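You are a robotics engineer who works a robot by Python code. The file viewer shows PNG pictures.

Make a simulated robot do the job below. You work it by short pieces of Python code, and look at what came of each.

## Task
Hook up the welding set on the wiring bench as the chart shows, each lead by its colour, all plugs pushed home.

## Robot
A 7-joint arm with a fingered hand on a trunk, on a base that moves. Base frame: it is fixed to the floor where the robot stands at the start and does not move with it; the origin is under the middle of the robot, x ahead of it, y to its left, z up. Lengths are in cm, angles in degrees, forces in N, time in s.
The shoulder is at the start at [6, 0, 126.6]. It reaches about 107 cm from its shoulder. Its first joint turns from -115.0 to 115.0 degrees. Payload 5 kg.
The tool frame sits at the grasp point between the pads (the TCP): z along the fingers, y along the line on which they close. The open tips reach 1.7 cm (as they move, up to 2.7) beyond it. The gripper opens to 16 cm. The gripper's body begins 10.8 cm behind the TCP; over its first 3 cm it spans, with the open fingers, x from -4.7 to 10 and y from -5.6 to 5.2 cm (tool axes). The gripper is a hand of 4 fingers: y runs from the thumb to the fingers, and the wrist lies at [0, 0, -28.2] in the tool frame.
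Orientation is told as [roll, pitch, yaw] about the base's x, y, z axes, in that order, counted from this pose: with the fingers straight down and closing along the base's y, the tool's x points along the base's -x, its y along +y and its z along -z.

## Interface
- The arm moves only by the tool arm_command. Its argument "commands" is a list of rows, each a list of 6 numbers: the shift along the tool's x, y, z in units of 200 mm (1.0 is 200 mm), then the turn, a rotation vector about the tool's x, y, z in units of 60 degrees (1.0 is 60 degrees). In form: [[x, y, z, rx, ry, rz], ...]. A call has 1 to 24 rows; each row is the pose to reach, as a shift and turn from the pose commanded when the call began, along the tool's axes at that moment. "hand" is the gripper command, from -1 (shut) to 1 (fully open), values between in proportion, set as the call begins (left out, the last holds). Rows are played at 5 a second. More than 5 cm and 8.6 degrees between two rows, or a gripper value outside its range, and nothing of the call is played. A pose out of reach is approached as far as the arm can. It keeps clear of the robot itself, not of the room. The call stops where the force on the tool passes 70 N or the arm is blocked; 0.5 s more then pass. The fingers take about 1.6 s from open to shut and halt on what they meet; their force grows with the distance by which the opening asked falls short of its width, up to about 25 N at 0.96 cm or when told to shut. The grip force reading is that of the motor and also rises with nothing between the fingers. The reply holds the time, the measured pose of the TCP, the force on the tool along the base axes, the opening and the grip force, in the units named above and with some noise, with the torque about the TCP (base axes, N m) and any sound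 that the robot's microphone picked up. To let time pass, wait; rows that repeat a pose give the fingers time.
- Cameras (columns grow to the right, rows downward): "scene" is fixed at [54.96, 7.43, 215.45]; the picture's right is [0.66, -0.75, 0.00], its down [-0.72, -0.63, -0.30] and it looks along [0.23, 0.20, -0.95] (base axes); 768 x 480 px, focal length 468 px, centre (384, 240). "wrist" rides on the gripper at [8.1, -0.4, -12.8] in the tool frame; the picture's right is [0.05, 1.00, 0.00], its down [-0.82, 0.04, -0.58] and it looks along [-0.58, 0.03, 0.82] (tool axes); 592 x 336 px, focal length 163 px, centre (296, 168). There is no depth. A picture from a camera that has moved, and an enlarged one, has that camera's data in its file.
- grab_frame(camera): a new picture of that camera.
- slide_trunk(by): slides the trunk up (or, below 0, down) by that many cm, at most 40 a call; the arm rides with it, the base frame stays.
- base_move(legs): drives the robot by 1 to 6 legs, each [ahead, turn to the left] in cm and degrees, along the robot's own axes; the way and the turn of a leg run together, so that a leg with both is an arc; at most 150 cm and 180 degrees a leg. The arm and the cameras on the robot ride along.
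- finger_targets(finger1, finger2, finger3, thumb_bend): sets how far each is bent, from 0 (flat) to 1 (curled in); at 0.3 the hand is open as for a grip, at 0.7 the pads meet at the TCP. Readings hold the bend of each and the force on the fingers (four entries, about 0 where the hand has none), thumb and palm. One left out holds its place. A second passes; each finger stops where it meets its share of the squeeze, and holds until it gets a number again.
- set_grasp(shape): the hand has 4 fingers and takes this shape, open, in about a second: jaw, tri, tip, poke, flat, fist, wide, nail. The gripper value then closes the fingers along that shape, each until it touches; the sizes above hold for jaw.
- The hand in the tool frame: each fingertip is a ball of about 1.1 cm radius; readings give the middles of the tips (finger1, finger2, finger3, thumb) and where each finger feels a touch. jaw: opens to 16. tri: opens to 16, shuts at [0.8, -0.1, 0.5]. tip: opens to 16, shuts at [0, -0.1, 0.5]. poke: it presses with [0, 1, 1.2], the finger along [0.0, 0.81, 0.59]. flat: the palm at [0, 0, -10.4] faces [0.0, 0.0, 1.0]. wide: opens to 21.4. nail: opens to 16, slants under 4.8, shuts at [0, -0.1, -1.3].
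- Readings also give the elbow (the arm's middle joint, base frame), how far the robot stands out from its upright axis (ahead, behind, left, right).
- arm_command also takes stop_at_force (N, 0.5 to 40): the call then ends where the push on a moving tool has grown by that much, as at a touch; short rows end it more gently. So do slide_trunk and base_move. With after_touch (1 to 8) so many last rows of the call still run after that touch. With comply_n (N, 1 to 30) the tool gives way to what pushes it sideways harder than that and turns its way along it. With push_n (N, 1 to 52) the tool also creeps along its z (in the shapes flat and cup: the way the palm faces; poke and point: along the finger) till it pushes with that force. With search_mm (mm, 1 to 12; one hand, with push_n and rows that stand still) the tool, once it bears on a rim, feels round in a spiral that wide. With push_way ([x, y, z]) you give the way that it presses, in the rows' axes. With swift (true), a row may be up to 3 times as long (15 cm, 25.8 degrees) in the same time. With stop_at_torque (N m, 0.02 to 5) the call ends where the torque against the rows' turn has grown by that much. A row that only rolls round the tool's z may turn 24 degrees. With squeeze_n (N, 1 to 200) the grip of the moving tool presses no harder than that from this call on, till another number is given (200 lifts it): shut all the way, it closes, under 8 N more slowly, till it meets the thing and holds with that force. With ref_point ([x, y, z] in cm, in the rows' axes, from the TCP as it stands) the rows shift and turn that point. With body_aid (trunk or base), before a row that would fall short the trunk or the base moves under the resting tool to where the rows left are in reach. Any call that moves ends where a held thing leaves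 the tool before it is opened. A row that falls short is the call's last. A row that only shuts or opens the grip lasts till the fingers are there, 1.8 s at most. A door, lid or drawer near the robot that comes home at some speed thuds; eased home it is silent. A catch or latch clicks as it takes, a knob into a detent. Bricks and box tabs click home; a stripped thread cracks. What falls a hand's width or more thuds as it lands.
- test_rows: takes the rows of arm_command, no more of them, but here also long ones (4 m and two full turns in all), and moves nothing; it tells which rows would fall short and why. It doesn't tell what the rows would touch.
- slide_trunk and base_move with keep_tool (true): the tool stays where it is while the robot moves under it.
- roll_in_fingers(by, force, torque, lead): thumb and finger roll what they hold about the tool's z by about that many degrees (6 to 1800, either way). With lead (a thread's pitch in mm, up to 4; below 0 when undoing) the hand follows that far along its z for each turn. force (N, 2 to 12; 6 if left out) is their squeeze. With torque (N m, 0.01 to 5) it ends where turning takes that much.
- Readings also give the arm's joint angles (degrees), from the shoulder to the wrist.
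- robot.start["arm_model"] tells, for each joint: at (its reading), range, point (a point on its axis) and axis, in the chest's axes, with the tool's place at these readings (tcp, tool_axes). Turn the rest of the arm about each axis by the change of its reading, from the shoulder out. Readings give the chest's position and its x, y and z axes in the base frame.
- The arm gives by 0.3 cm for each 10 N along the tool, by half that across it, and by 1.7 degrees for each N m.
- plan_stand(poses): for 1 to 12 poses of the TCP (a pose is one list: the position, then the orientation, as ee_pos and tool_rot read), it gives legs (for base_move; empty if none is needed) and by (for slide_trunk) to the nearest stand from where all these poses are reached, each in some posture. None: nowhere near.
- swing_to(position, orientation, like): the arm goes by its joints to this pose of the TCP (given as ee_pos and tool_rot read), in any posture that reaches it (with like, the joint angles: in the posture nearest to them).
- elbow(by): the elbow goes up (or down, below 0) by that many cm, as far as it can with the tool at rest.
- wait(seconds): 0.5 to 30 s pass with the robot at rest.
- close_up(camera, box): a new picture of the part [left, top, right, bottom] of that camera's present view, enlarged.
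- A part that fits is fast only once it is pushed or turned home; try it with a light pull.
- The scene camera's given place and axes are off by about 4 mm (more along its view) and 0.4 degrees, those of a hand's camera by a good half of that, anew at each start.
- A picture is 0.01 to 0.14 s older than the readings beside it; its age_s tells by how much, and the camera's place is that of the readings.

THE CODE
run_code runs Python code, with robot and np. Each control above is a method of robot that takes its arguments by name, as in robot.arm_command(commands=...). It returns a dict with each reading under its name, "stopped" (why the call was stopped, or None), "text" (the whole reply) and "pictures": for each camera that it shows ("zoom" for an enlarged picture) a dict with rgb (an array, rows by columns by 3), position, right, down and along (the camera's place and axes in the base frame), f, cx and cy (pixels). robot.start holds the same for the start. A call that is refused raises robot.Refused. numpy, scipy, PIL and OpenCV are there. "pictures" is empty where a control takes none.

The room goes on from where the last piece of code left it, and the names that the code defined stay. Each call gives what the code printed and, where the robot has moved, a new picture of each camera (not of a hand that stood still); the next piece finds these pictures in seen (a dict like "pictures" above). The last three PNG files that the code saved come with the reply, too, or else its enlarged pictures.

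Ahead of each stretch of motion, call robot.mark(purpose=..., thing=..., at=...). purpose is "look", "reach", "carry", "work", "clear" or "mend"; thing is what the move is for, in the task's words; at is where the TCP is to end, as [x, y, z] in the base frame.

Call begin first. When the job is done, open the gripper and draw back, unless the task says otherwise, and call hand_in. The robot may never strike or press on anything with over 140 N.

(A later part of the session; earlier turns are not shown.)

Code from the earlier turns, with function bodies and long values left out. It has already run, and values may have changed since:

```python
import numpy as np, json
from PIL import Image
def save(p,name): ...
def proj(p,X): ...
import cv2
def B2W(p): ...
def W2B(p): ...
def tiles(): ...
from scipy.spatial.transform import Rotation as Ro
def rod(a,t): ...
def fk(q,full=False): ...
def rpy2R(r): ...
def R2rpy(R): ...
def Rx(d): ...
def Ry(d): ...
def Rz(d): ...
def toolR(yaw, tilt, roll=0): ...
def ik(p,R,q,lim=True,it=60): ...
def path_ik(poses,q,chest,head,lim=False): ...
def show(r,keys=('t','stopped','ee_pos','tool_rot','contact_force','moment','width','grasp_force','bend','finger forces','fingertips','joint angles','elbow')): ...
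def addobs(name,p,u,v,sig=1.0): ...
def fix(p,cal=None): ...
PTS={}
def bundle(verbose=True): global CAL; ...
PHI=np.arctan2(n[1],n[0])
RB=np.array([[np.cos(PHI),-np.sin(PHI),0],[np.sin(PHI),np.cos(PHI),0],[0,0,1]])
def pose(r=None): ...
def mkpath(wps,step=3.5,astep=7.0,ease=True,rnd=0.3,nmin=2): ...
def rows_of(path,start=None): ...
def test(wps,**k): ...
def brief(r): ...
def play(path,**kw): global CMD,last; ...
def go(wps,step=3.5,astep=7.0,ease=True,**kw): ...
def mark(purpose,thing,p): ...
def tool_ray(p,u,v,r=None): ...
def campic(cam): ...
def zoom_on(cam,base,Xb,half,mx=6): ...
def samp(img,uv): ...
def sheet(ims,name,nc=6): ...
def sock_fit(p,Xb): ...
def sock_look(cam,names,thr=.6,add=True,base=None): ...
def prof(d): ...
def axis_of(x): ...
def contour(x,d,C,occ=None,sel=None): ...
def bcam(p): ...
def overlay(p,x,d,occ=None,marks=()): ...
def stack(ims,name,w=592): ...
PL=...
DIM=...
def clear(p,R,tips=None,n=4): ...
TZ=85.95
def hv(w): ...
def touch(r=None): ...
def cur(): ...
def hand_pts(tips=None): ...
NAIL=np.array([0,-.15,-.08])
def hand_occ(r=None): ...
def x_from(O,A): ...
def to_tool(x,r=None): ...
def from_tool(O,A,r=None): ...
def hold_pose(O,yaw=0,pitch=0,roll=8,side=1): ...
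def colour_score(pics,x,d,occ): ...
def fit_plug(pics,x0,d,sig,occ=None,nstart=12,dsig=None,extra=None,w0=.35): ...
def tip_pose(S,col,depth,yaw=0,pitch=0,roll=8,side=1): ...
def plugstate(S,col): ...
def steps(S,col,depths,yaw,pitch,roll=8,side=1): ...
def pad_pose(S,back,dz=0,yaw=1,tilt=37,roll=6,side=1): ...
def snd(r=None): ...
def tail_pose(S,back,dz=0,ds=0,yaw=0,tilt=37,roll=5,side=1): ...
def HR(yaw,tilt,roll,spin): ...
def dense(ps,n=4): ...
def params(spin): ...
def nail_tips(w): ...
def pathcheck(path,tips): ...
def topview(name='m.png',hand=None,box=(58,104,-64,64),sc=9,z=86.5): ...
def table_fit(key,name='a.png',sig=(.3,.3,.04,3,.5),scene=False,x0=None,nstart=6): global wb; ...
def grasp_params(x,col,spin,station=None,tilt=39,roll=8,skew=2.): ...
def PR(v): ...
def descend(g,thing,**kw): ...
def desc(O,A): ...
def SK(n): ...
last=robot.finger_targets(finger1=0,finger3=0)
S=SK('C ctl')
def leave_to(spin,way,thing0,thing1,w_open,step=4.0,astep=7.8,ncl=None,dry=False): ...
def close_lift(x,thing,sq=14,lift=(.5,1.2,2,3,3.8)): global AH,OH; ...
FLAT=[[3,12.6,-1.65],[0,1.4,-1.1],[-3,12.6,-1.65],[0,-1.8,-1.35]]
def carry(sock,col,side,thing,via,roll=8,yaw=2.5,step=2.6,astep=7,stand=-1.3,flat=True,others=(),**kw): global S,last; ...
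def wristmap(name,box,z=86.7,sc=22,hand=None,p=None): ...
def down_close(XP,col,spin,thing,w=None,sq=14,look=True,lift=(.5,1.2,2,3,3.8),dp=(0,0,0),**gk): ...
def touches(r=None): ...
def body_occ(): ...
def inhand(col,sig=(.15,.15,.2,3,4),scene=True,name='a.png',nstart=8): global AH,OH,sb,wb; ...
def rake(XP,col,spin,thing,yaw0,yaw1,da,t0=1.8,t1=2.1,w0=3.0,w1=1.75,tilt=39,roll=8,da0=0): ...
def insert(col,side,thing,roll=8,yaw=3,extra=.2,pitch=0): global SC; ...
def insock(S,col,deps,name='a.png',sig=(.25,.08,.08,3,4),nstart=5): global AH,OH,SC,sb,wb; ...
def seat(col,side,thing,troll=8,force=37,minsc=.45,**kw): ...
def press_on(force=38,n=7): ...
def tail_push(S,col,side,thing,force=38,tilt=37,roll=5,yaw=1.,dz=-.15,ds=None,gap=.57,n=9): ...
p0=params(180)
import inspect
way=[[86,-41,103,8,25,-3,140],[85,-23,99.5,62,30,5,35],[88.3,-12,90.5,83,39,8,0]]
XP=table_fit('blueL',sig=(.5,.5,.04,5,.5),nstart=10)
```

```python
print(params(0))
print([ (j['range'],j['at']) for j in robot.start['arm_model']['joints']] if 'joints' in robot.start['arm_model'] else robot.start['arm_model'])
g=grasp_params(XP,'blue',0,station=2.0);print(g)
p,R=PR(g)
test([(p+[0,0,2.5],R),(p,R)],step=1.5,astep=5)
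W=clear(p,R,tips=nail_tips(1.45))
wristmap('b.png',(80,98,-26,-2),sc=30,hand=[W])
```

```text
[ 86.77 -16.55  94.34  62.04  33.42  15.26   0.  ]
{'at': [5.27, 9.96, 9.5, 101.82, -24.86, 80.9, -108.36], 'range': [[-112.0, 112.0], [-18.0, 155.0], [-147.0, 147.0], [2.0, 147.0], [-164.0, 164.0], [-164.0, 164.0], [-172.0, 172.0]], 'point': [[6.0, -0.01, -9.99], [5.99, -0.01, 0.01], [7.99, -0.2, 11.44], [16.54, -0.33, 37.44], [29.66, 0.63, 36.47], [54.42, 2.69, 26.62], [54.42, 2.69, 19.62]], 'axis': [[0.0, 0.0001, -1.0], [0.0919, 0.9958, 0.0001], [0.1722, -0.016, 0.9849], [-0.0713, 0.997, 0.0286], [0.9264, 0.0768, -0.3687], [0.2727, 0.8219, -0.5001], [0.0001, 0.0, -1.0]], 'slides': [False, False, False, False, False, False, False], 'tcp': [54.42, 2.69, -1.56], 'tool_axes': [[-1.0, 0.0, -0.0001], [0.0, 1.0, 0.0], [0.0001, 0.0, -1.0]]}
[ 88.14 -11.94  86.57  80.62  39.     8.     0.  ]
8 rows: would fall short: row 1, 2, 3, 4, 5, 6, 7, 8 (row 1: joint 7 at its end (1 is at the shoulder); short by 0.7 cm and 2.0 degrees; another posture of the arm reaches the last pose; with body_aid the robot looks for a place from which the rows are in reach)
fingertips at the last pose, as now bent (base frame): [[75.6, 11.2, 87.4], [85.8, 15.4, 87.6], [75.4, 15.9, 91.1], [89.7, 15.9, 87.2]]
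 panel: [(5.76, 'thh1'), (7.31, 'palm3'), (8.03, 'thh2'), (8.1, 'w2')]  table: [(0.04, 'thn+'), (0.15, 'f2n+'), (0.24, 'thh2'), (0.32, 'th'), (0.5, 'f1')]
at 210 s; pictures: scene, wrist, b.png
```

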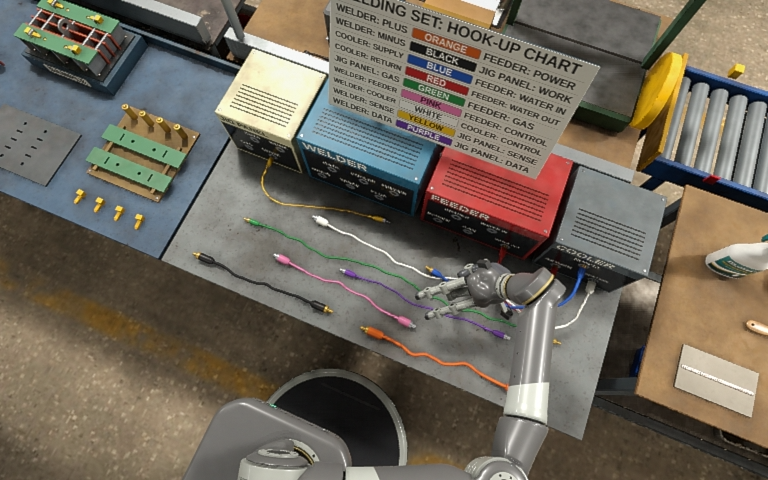

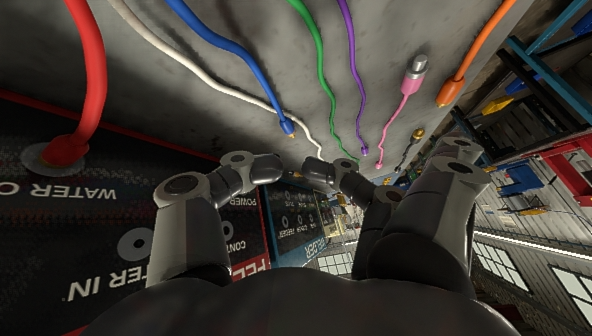

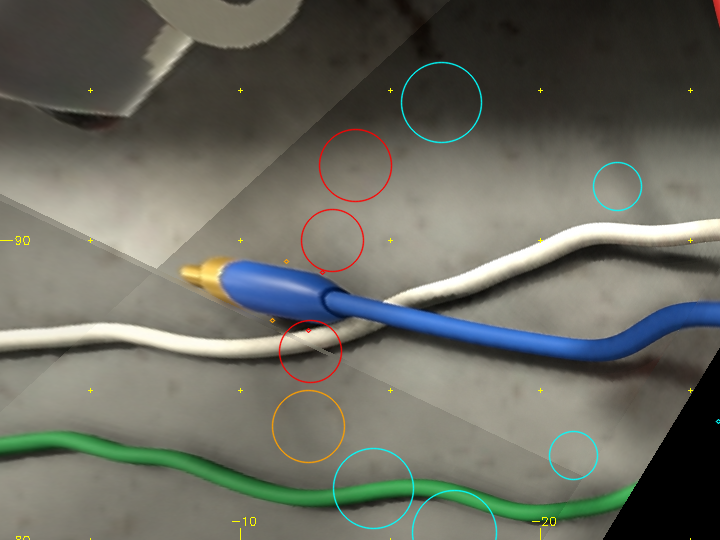

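```python
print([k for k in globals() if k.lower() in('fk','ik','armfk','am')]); print(list(last.keys()))
print({k:last[k] for k in last if 'chest' in k or 'joint' in k})
from scipy.optimize import least_squares
AM=robot.start['arm_model'];AX=np.array(AM['axis']);AX/=np.linalg.norm(AX,axis=1)[:,None];PT=np.array(AM['point']);Q0=np.array(AM['at']);RG=np.array(AM['range'])
```

```text
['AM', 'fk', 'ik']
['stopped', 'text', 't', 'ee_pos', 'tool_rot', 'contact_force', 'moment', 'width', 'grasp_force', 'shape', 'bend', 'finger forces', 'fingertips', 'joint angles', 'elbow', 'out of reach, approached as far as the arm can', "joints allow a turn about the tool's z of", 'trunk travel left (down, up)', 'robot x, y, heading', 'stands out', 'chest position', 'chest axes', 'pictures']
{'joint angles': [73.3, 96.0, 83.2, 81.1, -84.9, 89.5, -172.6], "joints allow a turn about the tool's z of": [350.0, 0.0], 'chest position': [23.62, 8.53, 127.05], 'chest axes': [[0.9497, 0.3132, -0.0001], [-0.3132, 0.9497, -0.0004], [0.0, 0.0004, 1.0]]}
at 210 s; pictures: none, as the robot has not moved
```

```python
QR=RG.copy()
def tochest(p,R):
    C=np.array(last['chest axes']).T;c=np.array(last['chest position'])
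    Rw=Rz(PHI)@R;pw=B2W(p);return C.T@(pw-c),C.T@Rw
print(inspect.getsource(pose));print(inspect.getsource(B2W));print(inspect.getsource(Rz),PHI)
q=np.array(last['joint angles']);print(fk(q),tochest(*pose()))
```

```text
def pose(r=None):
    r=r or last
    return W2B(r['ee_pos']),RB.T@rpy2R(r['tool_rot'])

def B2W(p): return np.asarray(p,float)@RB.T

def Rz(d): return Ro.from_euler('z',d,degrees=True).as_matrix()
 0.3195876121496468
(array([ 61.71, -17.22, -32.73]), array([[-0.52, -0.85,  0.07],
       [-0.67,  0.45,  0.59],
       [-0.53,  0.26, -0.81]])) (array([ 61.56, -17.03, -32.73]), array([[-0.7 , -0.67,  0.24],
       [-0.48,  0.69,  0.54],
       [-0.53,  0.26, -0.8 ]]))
at 210 s; pictures: none, as the robot has not moved
```

```python
def tochest(p,R):
    C=np.array(last['chest axes']).T;c=np.array(last['chest position'])
    return C.T@(B2W(p)-c),C.T@RB@R
rng=np.random.default_rng(0)
def postures(p,R,n=120):
    pc,Rc=tochest(p,R);out=[]
    for i in range(n):
        q,e=ik(pc,Rc,rng.uniform(QR[:,0],QR[:,1]))
        if e<2e-3:
            el=fk(q,True)[2][3];m=np.minimum(q-QR[:,0],QR[:,1]-q).min()
            if not any(np.abs(q-o[0]).max()<22 for o in out):out.append((q,el,m))
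    out.sort(key=lambda o:(np.sign(o[0][5]),np.sign(o[0][6]),o[0][2]))
    for q,el,m in out:print('  ',np.round(q),'el',np.round(el),'margin %.0f'%m)
    return out
print('grasp A');o=postures(*PR(g))
print('insert A');o=postures(*PR(np.array([99,-21.2,98,2,39,8,0])))
```

```text
grasp A
   [  -2.   85.  -54.   73.  -53. -116.  -17.] el [45. -2.  1.] margin 48
   [  7.  76. -36.  73. -78. -99. -24.] el [44. -7.  6.] margin 65
   [  20.   70.  -13.   73. -106.  -83.  -23.] el [ 41. -14.   9.] margin 58
   [  36.   70.   13.   73. -135.  -72.  -14.] el [ 37. -22.   9.] margin 29
   [ -10.  103.  -80.   73.   -3. -149.    9.] el [44.  3. -9.] margin 15
   [  50.   76.   36.   73. -164.  -68.    1.] el [ 33. -28.   6.] margin 0
   [ 62.  90.  63.  73. 164. -76.  23.] el [ 27. -32.  -2.] margin 0
   [  67.  114.   95.   73.  137. -102.   47.] el [ 24. -31. -15.] margin 27
   [  62.  129.  118.   73.  128. -123.   59.] el [ 24. -26. -23.] margin 26
   [  48.  139.  147.   73.  125. -149.   74.] el [ 26. -19. -27.] margin 0
   [ -9. 101. -77.  73.  55. 144.  70.] el [44.  2. -8.] margin 20
   [ -2.  85. -54.  73.  50. 115.  86.] el [45. -2.  1.] margin 49
   [ 16.  71. -19.  73.  31.  87. 106.] el [ 42. -12.   9.] margin 66
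   [ 43.  72.  24.  73.  -6.  69. 134.] el [ 35. -25.   8.] margin 38
   [ 58.  84.  53.  73. -45.  72. 155.] el [ 29. -31.   1.] margin 17
   [  67.  111.   91.   73. -100.   98.  164.] el [ 24. -32. -14.] margin 8
   [  58.  133.  127.   73. -150.  131.  148.] el [ 25. -24. -25.] margin 14
insert A
   [ 13.  49. -17.  99. -74. -39.  -6.] el [37. -8. 22.] margin 48
   [   2.  143. -147.   99.   54. -127.  106.] el [ 32.  -3. -29.] margin 0
   [ -20.  122. -109.   99.   24. -123.   77.] el [ 39.   8. -20.] margin 33
   [-22.  88. -78.  99. -21. -95.  35.] el [43. 11.  1.] margin 48
   [-11.  63. -52.  99. -50. -66.  10.] el [42.  3. 15.] margin 48
   [  47.   52.   27.   99. -121.   -9.    3.] el [ 29. -23.  21.] margin 43
   [  53.   54.   35.   99. -164.   -5.   40.] el [ 28. -25.  20.] margin 0
   [ 55.  56.  39.  99. 164.  -6.  70.] el [ 27. -26.  19.] margin 0
   [ 64.  64.  52.  99. 109. -15. 121.] el [ 24. -31.  15.] margin 48
   [ 76. 113. 100.  99.  85. -74. 130.] el [ 18. -34. -14.] margin 36
   [  51.  143.  147.   99.   73. -110.  122.] el [ 24. -19. -29.] margin 0
   [  50.   53.   30.   99.   44.    7. -172.] el [ 29. -24.  21.] margin 0
   [  53.   55.   36.   99.    9.    5. -139.] el [ 28. -25.  20.] margin 33
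   [  56.   56.   39.   99.  -25.    6. -107.] el [ 27. -27.  19.] margin 48
   [ 61.  60.  47.  99. -66.  11. -74.] el [ 25. -29.  17.] margin 48
   [  74.   83.   74.   99. -107.   40.  -69.] el [ 20. -36.   4.] margin 38
   [  72.  125.  112.   99. -150.   88. -103.] el [ 20. -30. -21.] margin 14
   [ -20.  123. -110.   99.  118.  124.  172.] el [ 39.   8. -20.] margin 0
   [-22.  89. -79.  99. 102.  96. 158.] el [43. 11.  0.] margin 14
   [ -3.  56. -39.  99.  91.  55. 153.] el [40. -1. 19.] margin 19
   [ 22.  48.  -6.  99.  83.  31. 155.] el [ 35. -12.  23.] margin 17
   [ 45.  51.  25.  99.  62.  11. 172.] el [ 30. -22.  22.] margin 0
at 210 s; pictures: none, as the robot has not moved
```

```python
for sk,stn in((2,1.7),(8,1.7),(14,1.7)):
    gB=grasp_params(XP,'blue',180,station=stn,skew=sk);print(gB);WB=clear(*PR(gB),tips=nail_tips(1.45))
gB=grasp_params(XP,'blue',180,station=1.7,skew=6);WB=clear(*PR(gB),tips=nail_tips(1.45))
for k,(c,r_) in WB.items():
    if c[2]-r_-TZ<2:print(k,np.round(c,2),r_,round(c[2]-r_-TZ,2))
print('grasp B');o=postures(*PR(gB))
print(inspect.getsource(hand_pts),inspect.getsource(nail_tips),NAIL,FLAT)
wristmap('b.png',(82,103,-24,-4),sc=36,hand=[WB],z=86.3)
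```

```text
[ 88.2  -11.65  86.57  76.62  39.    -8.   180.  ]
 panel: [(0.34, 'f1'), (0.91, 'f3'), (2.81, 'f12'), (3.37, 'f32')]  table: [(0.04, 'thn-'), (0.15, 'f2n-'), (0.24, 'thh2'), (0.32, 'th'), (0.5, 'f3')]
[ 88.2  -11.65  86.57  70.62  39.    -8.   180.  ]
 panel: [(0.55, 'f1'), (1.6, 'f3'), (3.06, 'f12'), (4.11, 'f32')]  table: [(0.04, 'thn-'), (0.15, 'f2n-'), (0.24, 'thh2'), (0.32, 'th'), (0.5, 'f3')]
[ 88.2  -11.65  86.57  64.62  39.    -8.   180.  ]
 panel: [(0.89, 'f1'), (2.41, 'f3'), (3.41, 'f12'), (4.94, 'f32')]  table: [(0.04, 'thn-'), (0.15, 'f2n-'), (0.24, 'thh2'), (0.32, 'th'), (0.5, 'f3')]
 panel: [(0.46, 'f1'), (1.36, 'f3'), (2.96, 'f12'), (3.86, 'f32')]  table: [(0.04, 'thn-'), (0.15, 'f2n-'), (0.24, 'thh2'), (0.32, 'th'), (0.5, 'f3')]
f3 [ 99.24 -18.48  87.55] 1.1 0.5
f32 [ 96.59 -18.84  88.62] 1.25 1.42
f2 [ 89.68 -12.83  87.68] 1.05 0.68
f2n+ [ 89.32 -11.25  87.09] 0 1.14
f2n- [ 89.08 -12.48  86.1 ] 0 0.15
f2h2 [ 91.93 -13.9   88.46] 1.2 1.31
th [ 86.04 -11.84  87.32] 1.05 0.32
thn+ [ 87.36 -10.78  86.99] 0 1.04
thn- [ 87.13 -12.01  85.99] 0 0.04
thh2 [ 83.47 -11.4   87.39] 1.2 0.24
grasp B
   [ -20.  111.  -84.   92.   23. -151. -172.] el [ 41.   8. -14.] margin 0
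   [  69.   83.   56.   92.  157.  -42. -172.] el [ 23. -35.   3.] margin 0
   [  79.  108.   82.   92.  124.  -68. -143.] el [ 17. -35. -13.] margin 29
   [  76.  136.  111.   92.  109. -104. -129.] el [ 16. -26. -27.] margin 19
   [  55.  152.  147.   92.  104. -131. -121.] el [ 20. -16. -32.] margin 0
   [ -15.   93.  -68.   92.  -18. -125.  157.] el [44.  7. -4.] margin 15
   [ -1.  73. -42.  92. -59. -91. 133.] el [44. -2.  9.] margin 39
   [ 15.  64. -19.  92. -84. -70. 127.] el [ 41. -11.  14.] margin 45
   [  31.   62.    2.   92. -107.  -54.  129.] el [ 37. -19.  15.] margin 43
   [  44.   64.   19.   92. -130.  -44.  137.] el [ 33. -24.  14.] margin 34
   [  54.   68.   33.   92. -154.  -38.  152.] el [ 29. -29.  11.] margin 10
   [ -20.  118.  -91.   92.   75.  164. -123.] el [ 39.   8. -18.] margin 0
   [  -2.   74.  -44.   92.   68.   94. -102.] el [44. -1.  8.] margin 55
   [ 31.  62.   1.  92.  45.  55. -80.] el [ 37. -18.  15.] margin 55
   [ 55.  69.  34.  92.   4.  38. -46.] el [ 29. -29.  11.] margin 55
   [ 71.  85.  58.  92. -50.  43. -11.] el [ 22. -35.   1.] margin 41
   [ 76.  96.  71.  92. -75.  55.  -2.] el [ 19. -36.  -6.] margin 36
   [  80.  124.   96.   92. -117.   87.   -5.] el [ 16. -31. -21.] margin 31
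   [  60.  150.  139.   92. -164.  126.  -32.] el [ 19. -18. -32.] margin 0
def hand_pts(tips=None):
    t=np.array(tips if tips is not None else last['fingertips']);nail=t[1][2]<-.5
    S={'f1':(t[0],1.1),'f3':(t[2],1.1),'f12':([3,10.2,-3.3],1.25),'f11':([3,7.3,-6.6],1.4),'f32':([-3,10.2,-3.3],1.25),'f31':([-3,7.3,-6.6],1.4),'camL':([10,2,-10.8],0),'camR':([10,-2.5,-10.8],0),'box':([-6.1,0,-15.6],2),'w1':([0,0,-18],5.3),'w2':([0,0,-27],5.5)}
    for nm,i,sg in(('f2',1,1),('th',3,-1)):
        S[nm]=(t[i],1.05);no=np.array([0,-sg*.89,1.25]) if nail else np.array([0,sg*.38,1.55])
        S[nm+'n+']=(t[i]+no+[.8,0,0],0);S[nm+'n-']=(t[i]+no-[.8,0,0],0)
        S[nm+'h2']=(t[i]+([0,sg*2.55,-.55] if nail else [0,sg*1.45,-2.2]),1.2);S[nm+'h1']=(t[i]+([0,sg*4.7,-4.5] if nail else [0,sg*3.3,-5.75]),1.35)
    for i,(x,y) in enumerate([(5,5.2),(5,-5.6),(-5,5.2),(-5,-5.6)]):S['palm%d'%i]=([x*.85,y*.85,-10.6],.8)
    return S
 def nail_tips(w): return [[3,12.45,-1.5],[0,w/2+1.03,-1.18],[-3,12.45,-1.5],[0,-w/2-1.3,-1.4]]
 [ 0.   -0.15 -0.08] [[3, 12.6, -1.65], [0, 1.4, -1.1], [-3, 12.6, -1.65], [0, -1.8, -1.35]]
at 210 s; pictures: b.png
```

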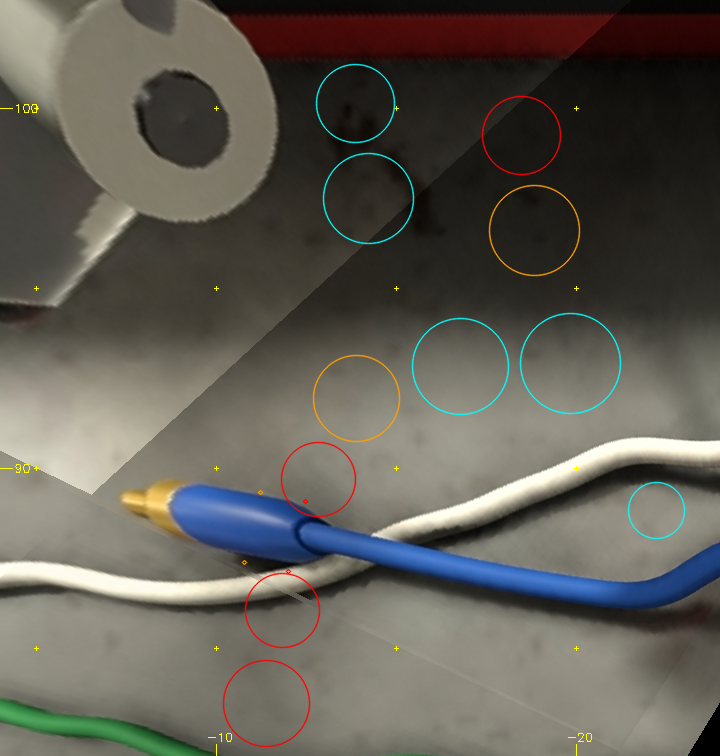

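```python
p0=params(0)
g1=np.array([85.3,-15,99.5,62,24,8,0.])
P1,R1=PR(g1)
path1=mkpath([(P1,R1)],2.5,5)
rollp=[(P1,R1@Rz(a)) for a in np.r_[10,np.arange(32,331,22.),342]]
pathcheck(path1+rollp,nail_tips(1.5))
mark('mend','blue lead, left plug',P1)
r=play(path1)
r=play(rollp[:9]);print(snd())
r=robot.elbow(by=18);last=r;brief(r)
```

```text
rows 20 | panel 2.78 (f1,row 11) | table 8.34 (f3,row 14)
t 211.6 stop None | p [ 85.19 -14.9   99.31] z [ 0.08  0.42 -0.91] | F [ 0.16  0.47 -0.6 ] M [0.02 0.   0.  ] | w 1.51 g 0.0 ff [0.0, 0.0, 0.0, 0.1, 0.1, 0.0] | tips [[3.07, 12.48, -1.54], [0.06, 1.83, -1.17], [-3.0, 12.48, -1.46], [-0.05, -2.08, -1.4]] | q [75.2, 87.3, 85.0, 94.8, -90.6, 86.6, -160.5] el [ 44.85 -35.68 128.28]
t 213.8 stop None | p [ 85.21 -14.8   99.47] z [ 0.08  0.42 -0.91] | F [ 0.38 -0.13  0.1 ] M [-0.01  0.01  0.01] | w 1.51 g 0.0 ff [0.1, 0.1, 0.0, 0.0, 0.1, 0.1] | tips [[3.07, 12.48, -1.54], [0.06, 1.83, -1.17], [-3.0, 12.48, -1.46], [-0.05, -2.08, -1.4]] | q [75.2, 87.0, 85.1, 94.6, -90.1, 86.7, 25.4] el [ 44.85 -35.61 128.28]
[]
t 215.8 stop None | p [ 85.25 -14.77  99.49] z [ 0.08  0.42 -0.9 ] | F [ 0.57 -0.5   0.6 ] M [ 0.05 -0.02 -0.02] | w 1.51 g 0.0 ff [0.0, 0.0, 0.0, 0.0, 0.1, 0.1] | tips [[3.07, 12.48, -1.54], [0.06, 1.83, -1.17], [-3.0, 12.48, -1.46], [-0.05, -2.08, -1.4]] | q [62.1, 56.8, 50.0, 94.4, -36.3, 59.5, 7.3] el [ 49.47 -27.65 145.69]
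at 216 s; pictures: scene, wrist
```

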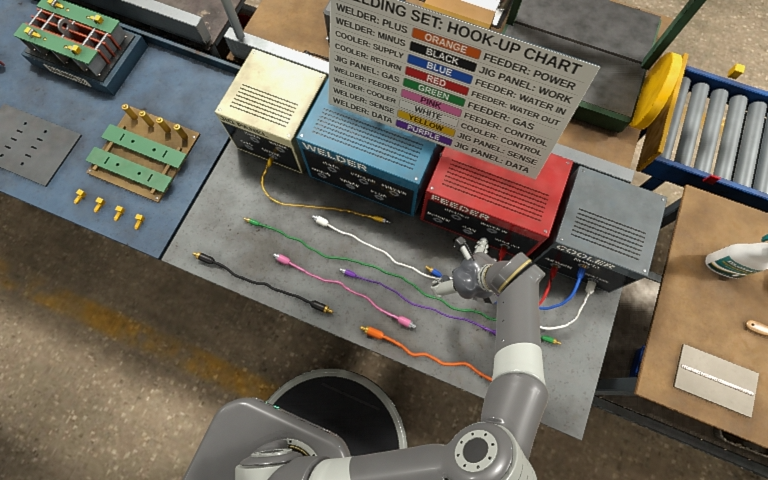

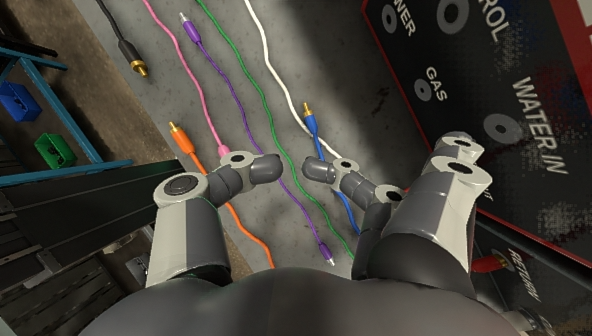

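```python
XP=table_fit('blueL',sig=(.3,.3,.04,3,.5),nstart=6)
wristmap('b.png',(82,96,-20,-4),sc=45,z=86.3)
r=robot.elbow(by=8);last=r;brief(r)
CMD=None
r=play(rollp[9:]);print(snd());print(params(0))
```

```text
blueL [88.43 -9.84 86.77 78.82 -0.13] moved [-0.1   0.14 -0.03  0.21 -0.13] score 0.63
t 217.6 stop None | p [ 85.2  -14.84  99.47] z [ 0.08  0.42 -0.9 ] | F [0.35 0.41 0.8 ] M [0.03 0.   0.02] | w 1.51 g 0.0 ff [0.1, 0.1, 0.0, 0.0, 0.0, 0.1] | tips [[3.07, 12.48, -1.54], [0.06, 1.83, -1.17], [-3.0, 12.48, -1.46], [-0.05, -2.08, -1.4]] | q [37.8, 44.9, 13.8, 94.4, 2.9, 59.1, -20.9] el [ 55.28 -17.06 151.37]
t 219.4 stop None | p [ 85.18 -14.95  99.41] z [ 0.07  0.42 -0.9 ] | F [ 0.32  0.   -0.9 ] M [0.04 0.03 0.01] | w 1.51 g 0.1 ff [0.0, 0.1, 0.0, 0.1, 0.0, 0.1] | tips [[3.07, 12.48, -1.54], [0.06, 1.83, -1.17], [-3.0, 12.48, -1.46], [-0.05, -2.08, -1.4]] | q [8.6, 47.3, -26.3, 94.2, 29.2, 74.0, 110.5] el [ 61.2   -5.45 150.21]
[]
[ 85.32 -15.01  99.48  78.22  25.3    0.9    0.  ]
at 219 s; pictures: scene, wrist, a.png, b.png
```

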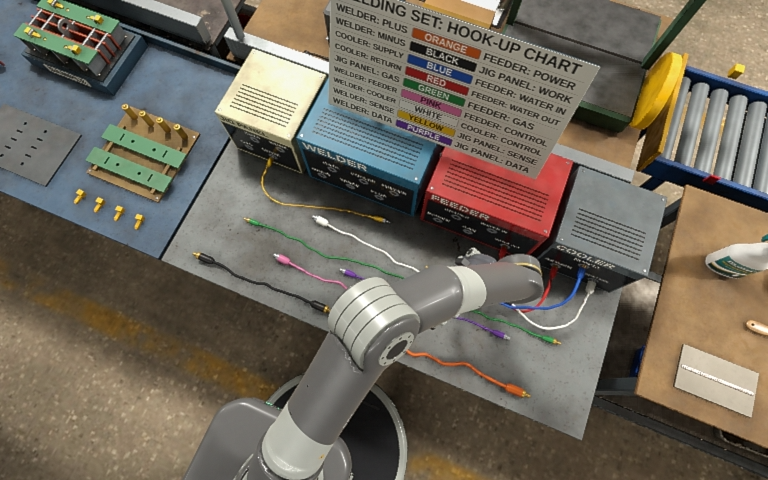

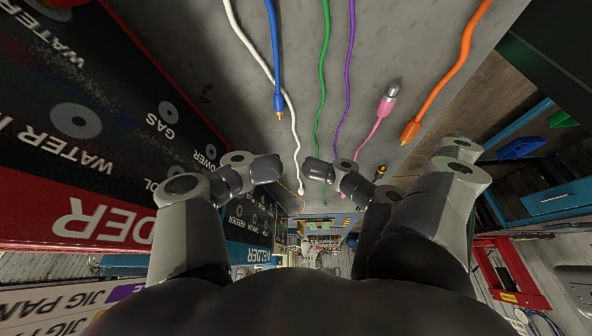

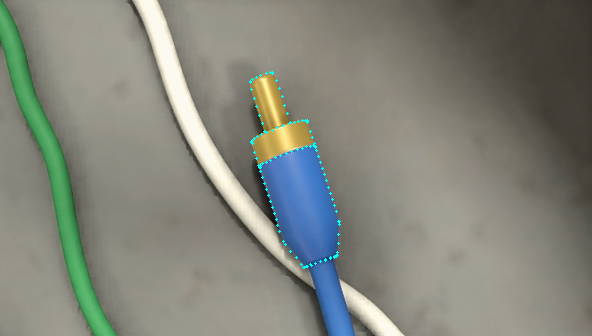

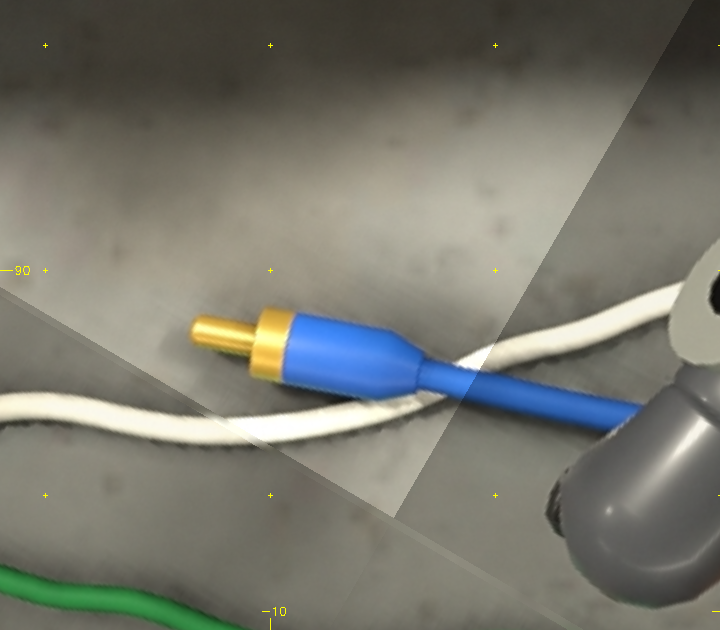

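```python
g=grasp_params(XP,'blue',0,station=1.75,skew=1.);p,R=PR(g);mark('reach','blue lead, left plug',p+[.55,0,0])
r=go([(p+[0,0,4.5],R),(p+[0,0,2.2],R)],step=2.5,astep=5,hand=hv(1.4))
XP=table_fit('blueL',sig=(.15,.15,.04,2,.5),nstart=4,x0=XP)
g=grasp_params(XP,'blue',0,station=1.75,skew=1.);p,R=PR(g)
r=play([(p+[0,0,1.6],R),(p+[.05,0,1.1],R),(p+[.15,0,.8],R),(p+[.35,-.03,.65],R),(p+[.55,-.07,.55],R)],stop_at_force=4);print(snd())
r=go([(p+[.55,-.07,-.5],R)],step=.3,ease=False,stop_at_force=3.5);print(snd());e=pose()[0]-p;print(' above plan by',e)
save(zoom_on('wrist',campic('wrist'),g[:3],3),'b.png')
```

```text
t 221.0 stop None | p [ 88.18 -11.2   88.82] z [ 0.    0.64 -0.77] | F [-0.6  -0.22  0.4 ] M [ 0.01 -0.   -0.01] | w 1.48 g 0.0 ff [0.0, 0.0, 0.0, 0.1, 0.0, 0.0] | tips [[3.07, 12.48, -1.54], [0.01, 1.82, -1.2], [-3.0, 12.48, -1.46], [-0.05, -2.08, -1.4]] | q [16.2, 67.3, -17.9, 76.2, 30.0, 85.9, 106.8] el [ 66.22 -10.91 138.06]
blueL [88.56 -9.73 86.65 78.8  -0.37] moved [ 0.13  0.11 -0.12 -0.02 -0.24] score 0.58
t 222.5 stop None | p [ 88.51 -11.59  87.03] z [ 0.    0.63 -0.77] | F [-0.76 -0.38 -0.1 ] M [ 0.01 -0.   -0.03] | w 1.47 g 0.0 ff [0.1, 0.1, 0.0, 0.0, 0.0, 0.1] | tips [[3.07, 12.48, -1.54], [0.01, 1.82, -1.2], [-3.0, 12.48, -1.46], [-0.05, -2.08, -1.4]] | q [16.6, 70.0, -18.0, 73.5, 30.5, 85.8, 107.6] el [ 66.81 -11.23 136.42]
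[]
t 223.8 stop stopped in row 4: the force on the tool changed by as much as was asked; the commanded pose now lies on the row's line, as far along as the tool got | p [ 88.48 -11.68  86.56] z [ 0.01  0.64 -0.77] | F [-0.06 -0.19  0.6 ] M [-0.05 -0.03  0.02] | w 1.47 g 0.1 ff [0.1, 0.3, 0.0, 0.0, 1.0, 0.0] | tips [[3.07, 12.48, -1.54], [0.01, 1.82, -1.2], [-3.0, 12.48, -1.46], [-0.05, -2.08, -1.4]] | q [16.8, 70.6, -17.9, 73.1, 30.9, 85.8, 107.7] el [ 66.85 -11.35 135.9 ]
['touch: [-, -, -, [0.81, -2.15, -0.18]]', "stopped in row 4: the force on the tool changed by as much as was asked; the commanded pose now lies on the row's line, as far along as the tool got"]
 above plan by [ 0.41 -0.31  0.03]
at 224 s; pictures: scene, wrist, a.png, b.png
```

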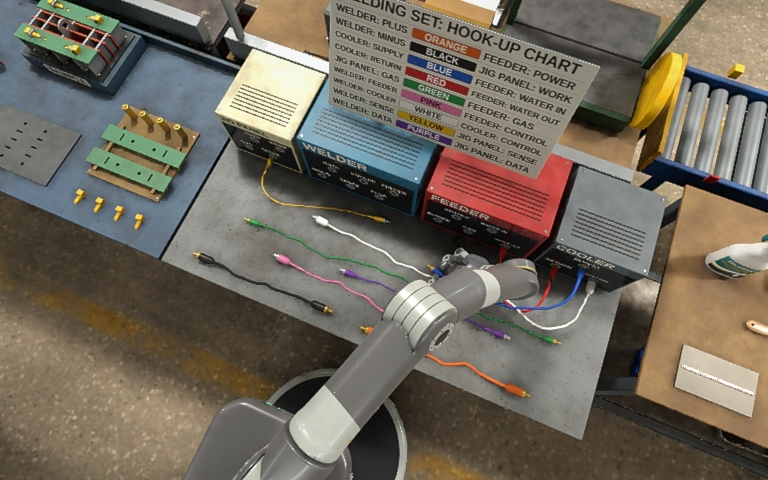

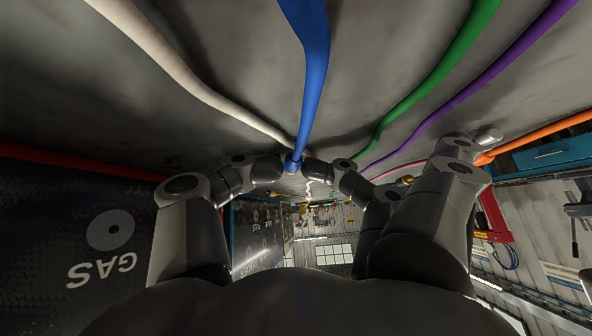

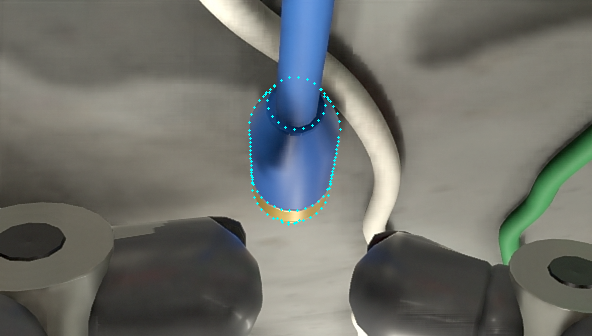

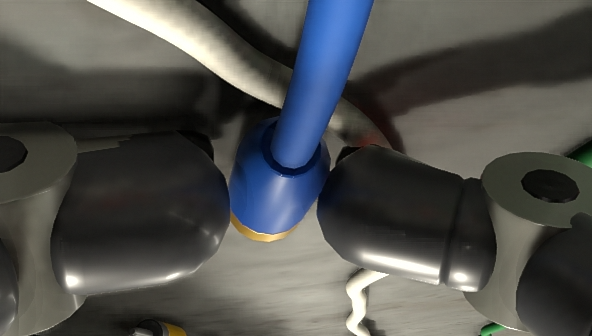

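```python
XP=XP+[.45,-.05,0.1,-3,0]
r=close_lift(XP,'blue lead, left plug',sq=14);print(snd());x=inhand('blue',sig=(.25,.25,.2,4,4))
```

```text
t 224.9 stop None | p [ 88.46 -11.69  86.58] z [ 0.01  0.64 -0.77] | F [-1.26 -0.    2.7 ] M [-0.01  0.25  0.04] | w 0.79 g 10.6 ff [1.9, 8.0, 0.0, 0.0, 7.5, 0.1] | tips [[3.02, 11.65, -0.71], [0.04, 1.47, -1.16], [-2.89, 11.28, -0.68], [-0.09, -1.65, -1.43]] | q [17.0, 70.5, -17.7, 73.3, 31.1, 85.8, 107.4] el [ 66.92 -11.69 135.8 ]
['mean force: [0.08, -0.03, 1.56]', 'touch: [[3.58, 11.37, 0.02], [0.12, 0.7, -0.66], -, [0.16, -0.77, -0.51]]']
t 226.4 stop None | p [ 88.72 -11.6   90.42] z [ 0.01  0.64 -0.77] | F [ 0.67 -0.54  0.1 ] M [-0.02  0.02 -0.02] | w 0.68 g 6.4 ff [0.1, 5.3, 0.0, 0.1, 5.4, 0.0] | tips [[2.97, 9.39, 0.54], [0.0, 1.31, -1.13], [-3.01, 9.58, 0.43], [-0.09, -1.65, -1.43]] | q [16.4, 66.3, -18.4, 75.7, 29.5, 87.6, 107.7] el [ 66.14 -10.76 138.71]
['touch: [-, [0.2, 0.59, -0.54], -, [0.0, -0.81, -0.53]]']
plug [89.27 -9.71 90.64 76.72  3.46] score 0.55 n 1
plug [89.26 -9.91 90.68 76.42  3.05] score 0.58 n 2
 in hand: O [-1.55 -0.18  0.89] tilt 35.8 yslope -2.4 axis at x=0: [ 0.   -0.1  -0.23] station -1.91
at 226 s; pictures: scene, wrist, a.png
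```

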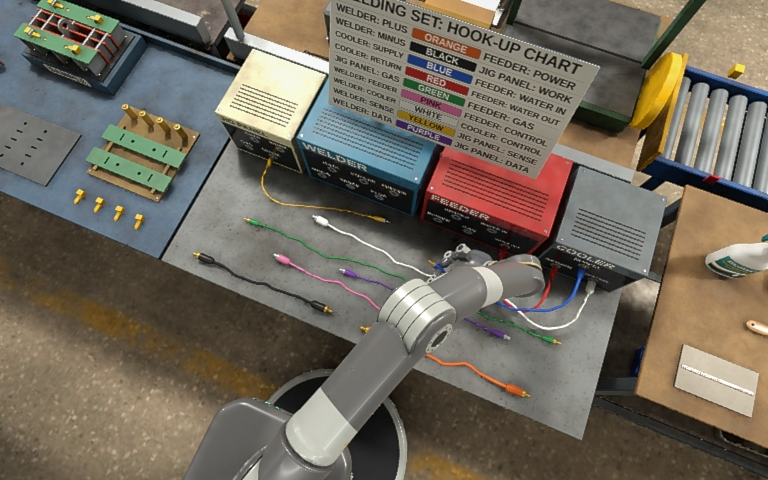

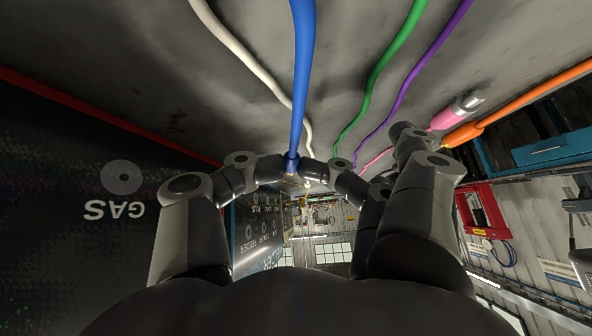

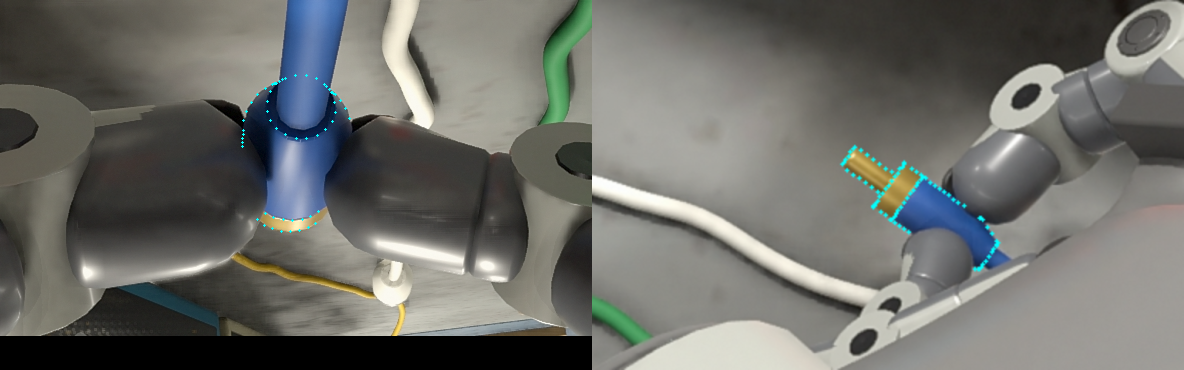

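```python
r=carry('F win','blue',1,'blue lead, left plug',via=[[89.8,-14,94.5,55],[94,-19.8,97.6,18]],yaw=4,others=['F ctl','F gas'])
clear(*tip_pose(S,'blue',1.1,4,0,8,1));
```

```text
rows 12 | panel 3.37 (f3,row 11) | table 4.56 (thn+,row 0)
t 230.2 stop None | p [ 96.93 -21.25  97.61] z [ 0.57  0.18 -0.8 ] | F [ 0.13 -0.57 -1.  ] M [-0.03 -0.04  0.03] | w 12.26 g 5.1 ff [0.1, 5.4, 0.0, 0.0, 5.4, 0.0] | tips [[3.11, 11.64, -0.92], [-0.03, 1.33, -1.11], [-2.99, 11.69, -0.87], [0.0, -1.82, -1.34]] | q [3.4, 52.6, -33.3, 98.5, 80.9, 53.1, 153.4] el [ 63.9   -3.44 147.92]
['touch: [-, [0.02, 0.64, -0.33], -, [0.18, -0.88, -0.29]]']
plug [ 98.75 -21.24  97.87   3.83   3.5 ] score 0.46 n 1
plug [ 98.84 -21.18  97.84   4.67   4.09] score 0.52 n 2
 in hand: O [-1.69 -0.12  0.92] tilt 31.7 yslope -1.3 axis at x=0: [ 0.   -0.07 -0.12] station -1.98
wrist F win d [-0.11 -0.13] R 1.443 inl 0.57 skip
wrist F ctl d [-0.07 -0.1 ] R 1.426 inl 0.73 ok
wrist F gas d [-0.08 -0.09] R 1.428 inl 1.00 ok
rms 0.34 {'scene': array([-0.27,  0.2 , -0.36, -0.12,  0.04,  0.17]), 'wrist': array([ 0.34, -0.21, -0.11, -0.29, -0.04,  0.02])} []
[101.72 -21.07  97.96]
 tip-socket [-1.39  0.01 -0.01] yaw,pitch [4.67 4.09]
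 panel: [(0.16, 'f3'), (1.11, 'f32'), (1.55, 'f2n-'), (1.57, 'thn-')]  table: [(11.44, 'thn+'), (11.45, 'f2n+'), (11.58, 'f1'), (11.7, 'thh2'), (11.74, 'th')]
at 230 s; pictures: scene, wrist, a.png
```

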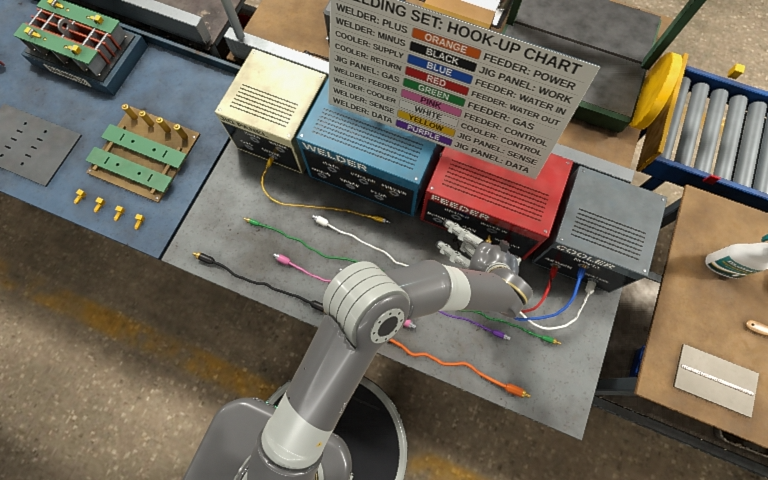

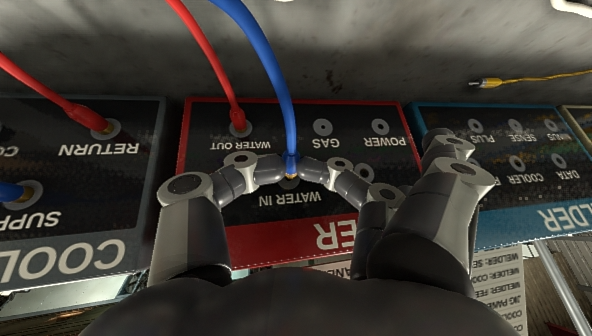

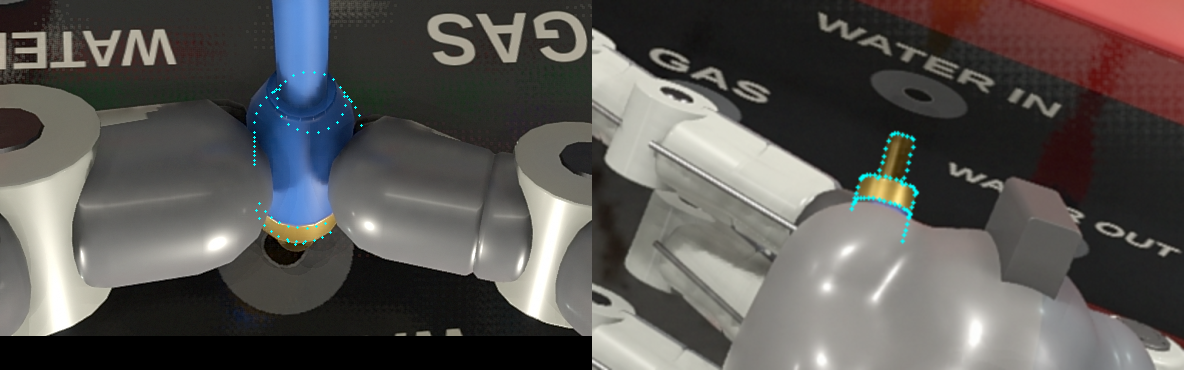

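```python
ok=seat('blue',1,'blue lead, left plug',yaw=3.5,pitch=1.5,extra=0.05)
```

```text
tip-socket [-1.39  0.01 -0.01] yaw,pitch [4.67 4.09]
 panel: [(0.28, 'f3'), (1.3, 'f32')]  table: [(11.33, 'thn+'), (11.35, 'f2n+'), (11.4, 'f1')]
t 232.7 stop None | p [ 99.28 -20.99  98.06] z [ 0.54  0.16 -0.83] | F [-2.69  0.15 -0.8 ] M [-0.01 -0.02  0.02] | w 12.26 g 5.2 ff [0.1, 5.5, 0.0, 0.1, 5.3, 0.1] | tips [[3.11, 11.64, -0.92], [-0.03, 1.33, -1.11], [-2.99, 11.69, -0.87], [0.0, -1.82, -1.34]] | q [1.4, 54.7, -35.2, 92.6, 75.0, 52.8, 164.3] el [ 64.3   -2.5  146.57]
['touch: [-, [0.41, 0.52, -0.15], -, [0.67, -0.89, -0.05]]']
 tip-socket [0.98 0.2  0.28] yaw,pitch [3.46 1.38]
gap 1.53 score 0.23 [(1.53, 0.23), (1.0, 0.19), (0.21, 0.19)]
 tip-socket [-0.03  0.04  0.26] yaw,pitch [1.64 4.09]
NOT SURE IT IS IN
at 233 s; pictures: scene, wrist, b.png
```

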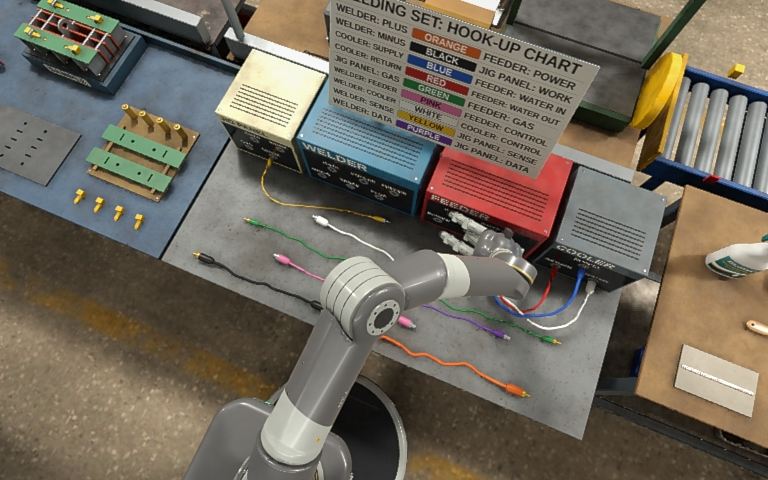

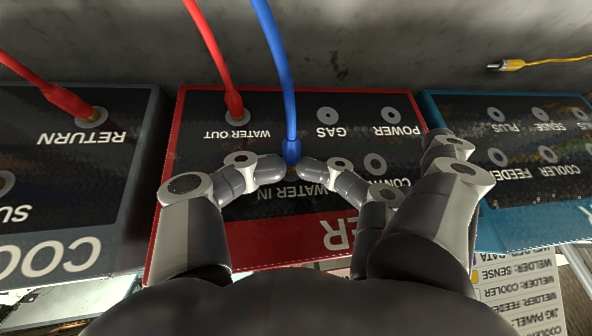

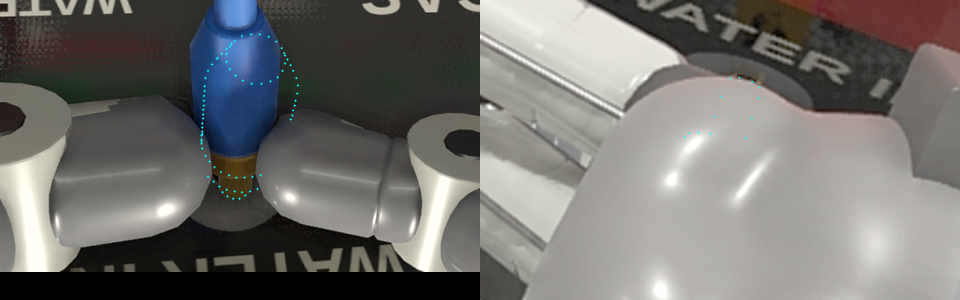

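```python
wb=campic('wrist');sb=campic('scene');d=DIM['blue'];ho=hand_occ();occ=body_occ()
pw=zoom_on('wrist',wb,S+[-2.3,0,-.3],3.2);ps=zoom_on('scene',sb,S+[-1,0,0],3)
res=[]
for pit in (10,18,26):
  for dep in (0,.4):
    x0=np.r_[S+[dep,0,0]-1.5*axis_of([0,0,0,4,pit]),4,pit]
    x,dd,sc=fit_plug([pw],x0,d,(.3,.15,.3,4,6),ho,nstart=4,w0=.2);res.append((sc,x));print(round(sc,2),x,'tip',x[:3]+1.5*axis_of(x)-S)
sc,x=max(res,key=lambda t:t[0])
im=overlay(pw,x,d,ho);u,v=proj(bcam(pw),S).astype(int);cv2.drawMarker(im,(int(u),int(v)),(255,0,0),0,12)
stack([(255*(np.asarray(pw['rgb'])/255)**.6).astype(np.uint8),im],'a.png')
u,v=np.clip(proj(bcam(ps),S).astype(int),[112,70],[656,410])
Image.fromarray(cv2.resize((255*(np.asarray(ps['rgb'])[v-70:v+70,u-112:u+112]/255)**.55).astype(np.uint8),None,fx=4,fy=4,interpolation=cv2.INTER_CUBIC)).save('b.png')
```

```text
0.56 [100.1  -21.16  97.89   4.65  13.07] tip [-0.16  0.03  0.27]
0.56 [100.13 -21.15  97.88   4.66  13.32] tip [-0.13  0.04  0.27]
0.56 [100.14 -21.15  97.88   4.55  13.71] tip [-0.12  0.03  0.28]
0.56 [100.24 -21.14  97.85   4.68  14.12] tip [-0.03  0.05  0.25]
0.46 [100.15 -21.14  97.76   2.87  21.23] tip [-0.18  0.    0.35]
0.55 [100.29 -21.13  97.83   4.33  16.3 ] tip [0.01 0.05 0.29]
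at 233 s; pictures: a.png, b.png
```

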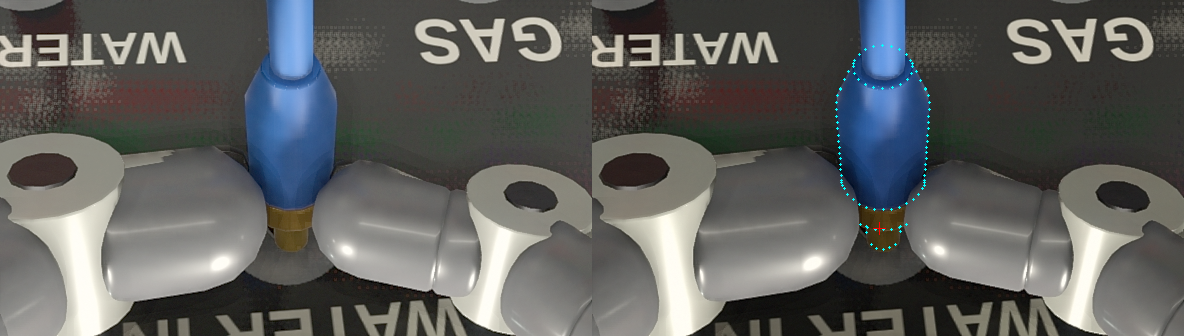

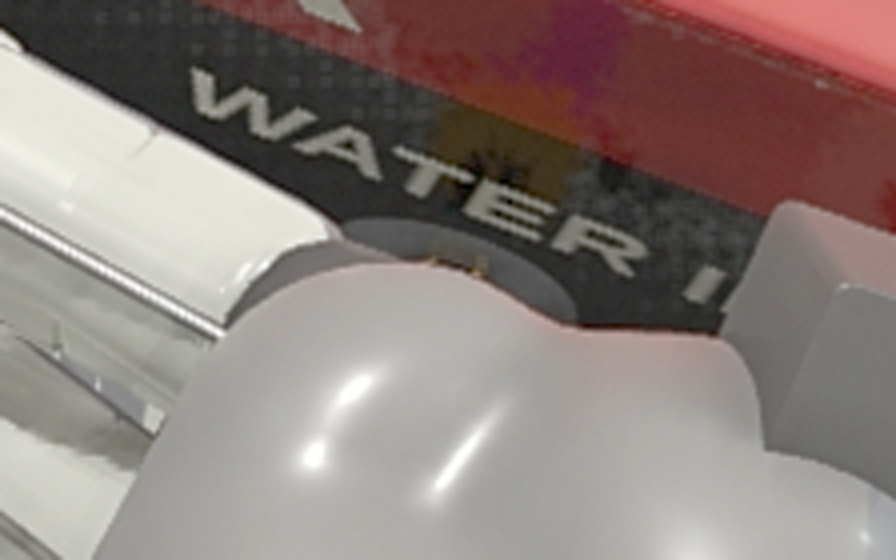

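```python
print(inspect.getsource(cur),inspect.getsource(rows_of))
print(CMD[0]-pose()[0], np.degrees(Ro.from_matrix(CMD[1]@pose()[1].T).as_rotvec()),params(0),last['bend'])
sock_look('wrist',['F win','F ctl','F gas','F power'],base=wb,add=False);print(W2B(PTS['F win']),SK('F win'))
OH,AH=to_tool(np.array([100.25,-21.135,97.845,4.5,14.5]));desc(OH,AH)
for yw,pt,dep in((6,11,.2),(7,11,.75)):
    clear(*hold_pose(S+[dep,0,0]-1.5*axis_of([0,0,0,yw,pt]),yw,pt,8,1),n=3)
```

```text
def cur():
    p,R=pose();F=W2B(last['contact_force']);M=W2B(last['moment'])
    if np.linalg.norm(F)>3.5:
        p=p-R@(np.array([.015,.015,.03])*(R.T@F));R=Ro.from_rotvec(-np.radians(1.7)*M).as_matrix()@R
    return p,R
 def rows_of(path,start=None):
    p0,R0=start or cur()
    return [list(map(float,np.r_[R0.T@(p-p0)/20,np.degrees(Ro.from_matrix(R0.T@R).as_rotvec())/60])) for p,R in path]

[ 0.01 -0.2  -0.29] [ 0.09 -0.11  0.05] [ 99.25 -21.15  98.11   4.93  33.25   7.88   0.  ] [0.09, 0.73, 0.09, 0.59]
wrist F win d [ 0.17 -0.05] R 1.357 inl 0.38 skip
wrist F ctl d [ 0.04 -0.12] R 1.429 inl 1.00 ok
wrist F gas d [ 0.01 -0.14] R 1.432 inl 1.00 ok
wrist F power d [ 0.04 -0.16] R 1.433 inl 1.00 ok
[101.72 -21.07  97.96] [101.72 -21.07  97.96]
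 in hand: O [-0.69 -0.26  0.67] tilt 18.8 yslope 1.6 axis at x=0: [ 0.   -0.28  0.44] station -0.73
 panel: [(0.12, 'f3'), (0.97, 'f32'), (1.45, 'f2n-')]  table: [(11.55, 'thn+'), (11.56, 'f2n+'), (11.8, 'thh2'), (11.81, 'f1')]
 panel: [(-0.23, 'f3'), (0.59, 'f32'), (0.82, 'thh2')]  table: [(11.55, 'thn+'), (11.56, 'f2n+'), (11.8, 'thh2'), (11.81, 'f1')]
at 233 s; pictures: 668_zoom.png, 669_zoom.png, 670_zoom.png
```

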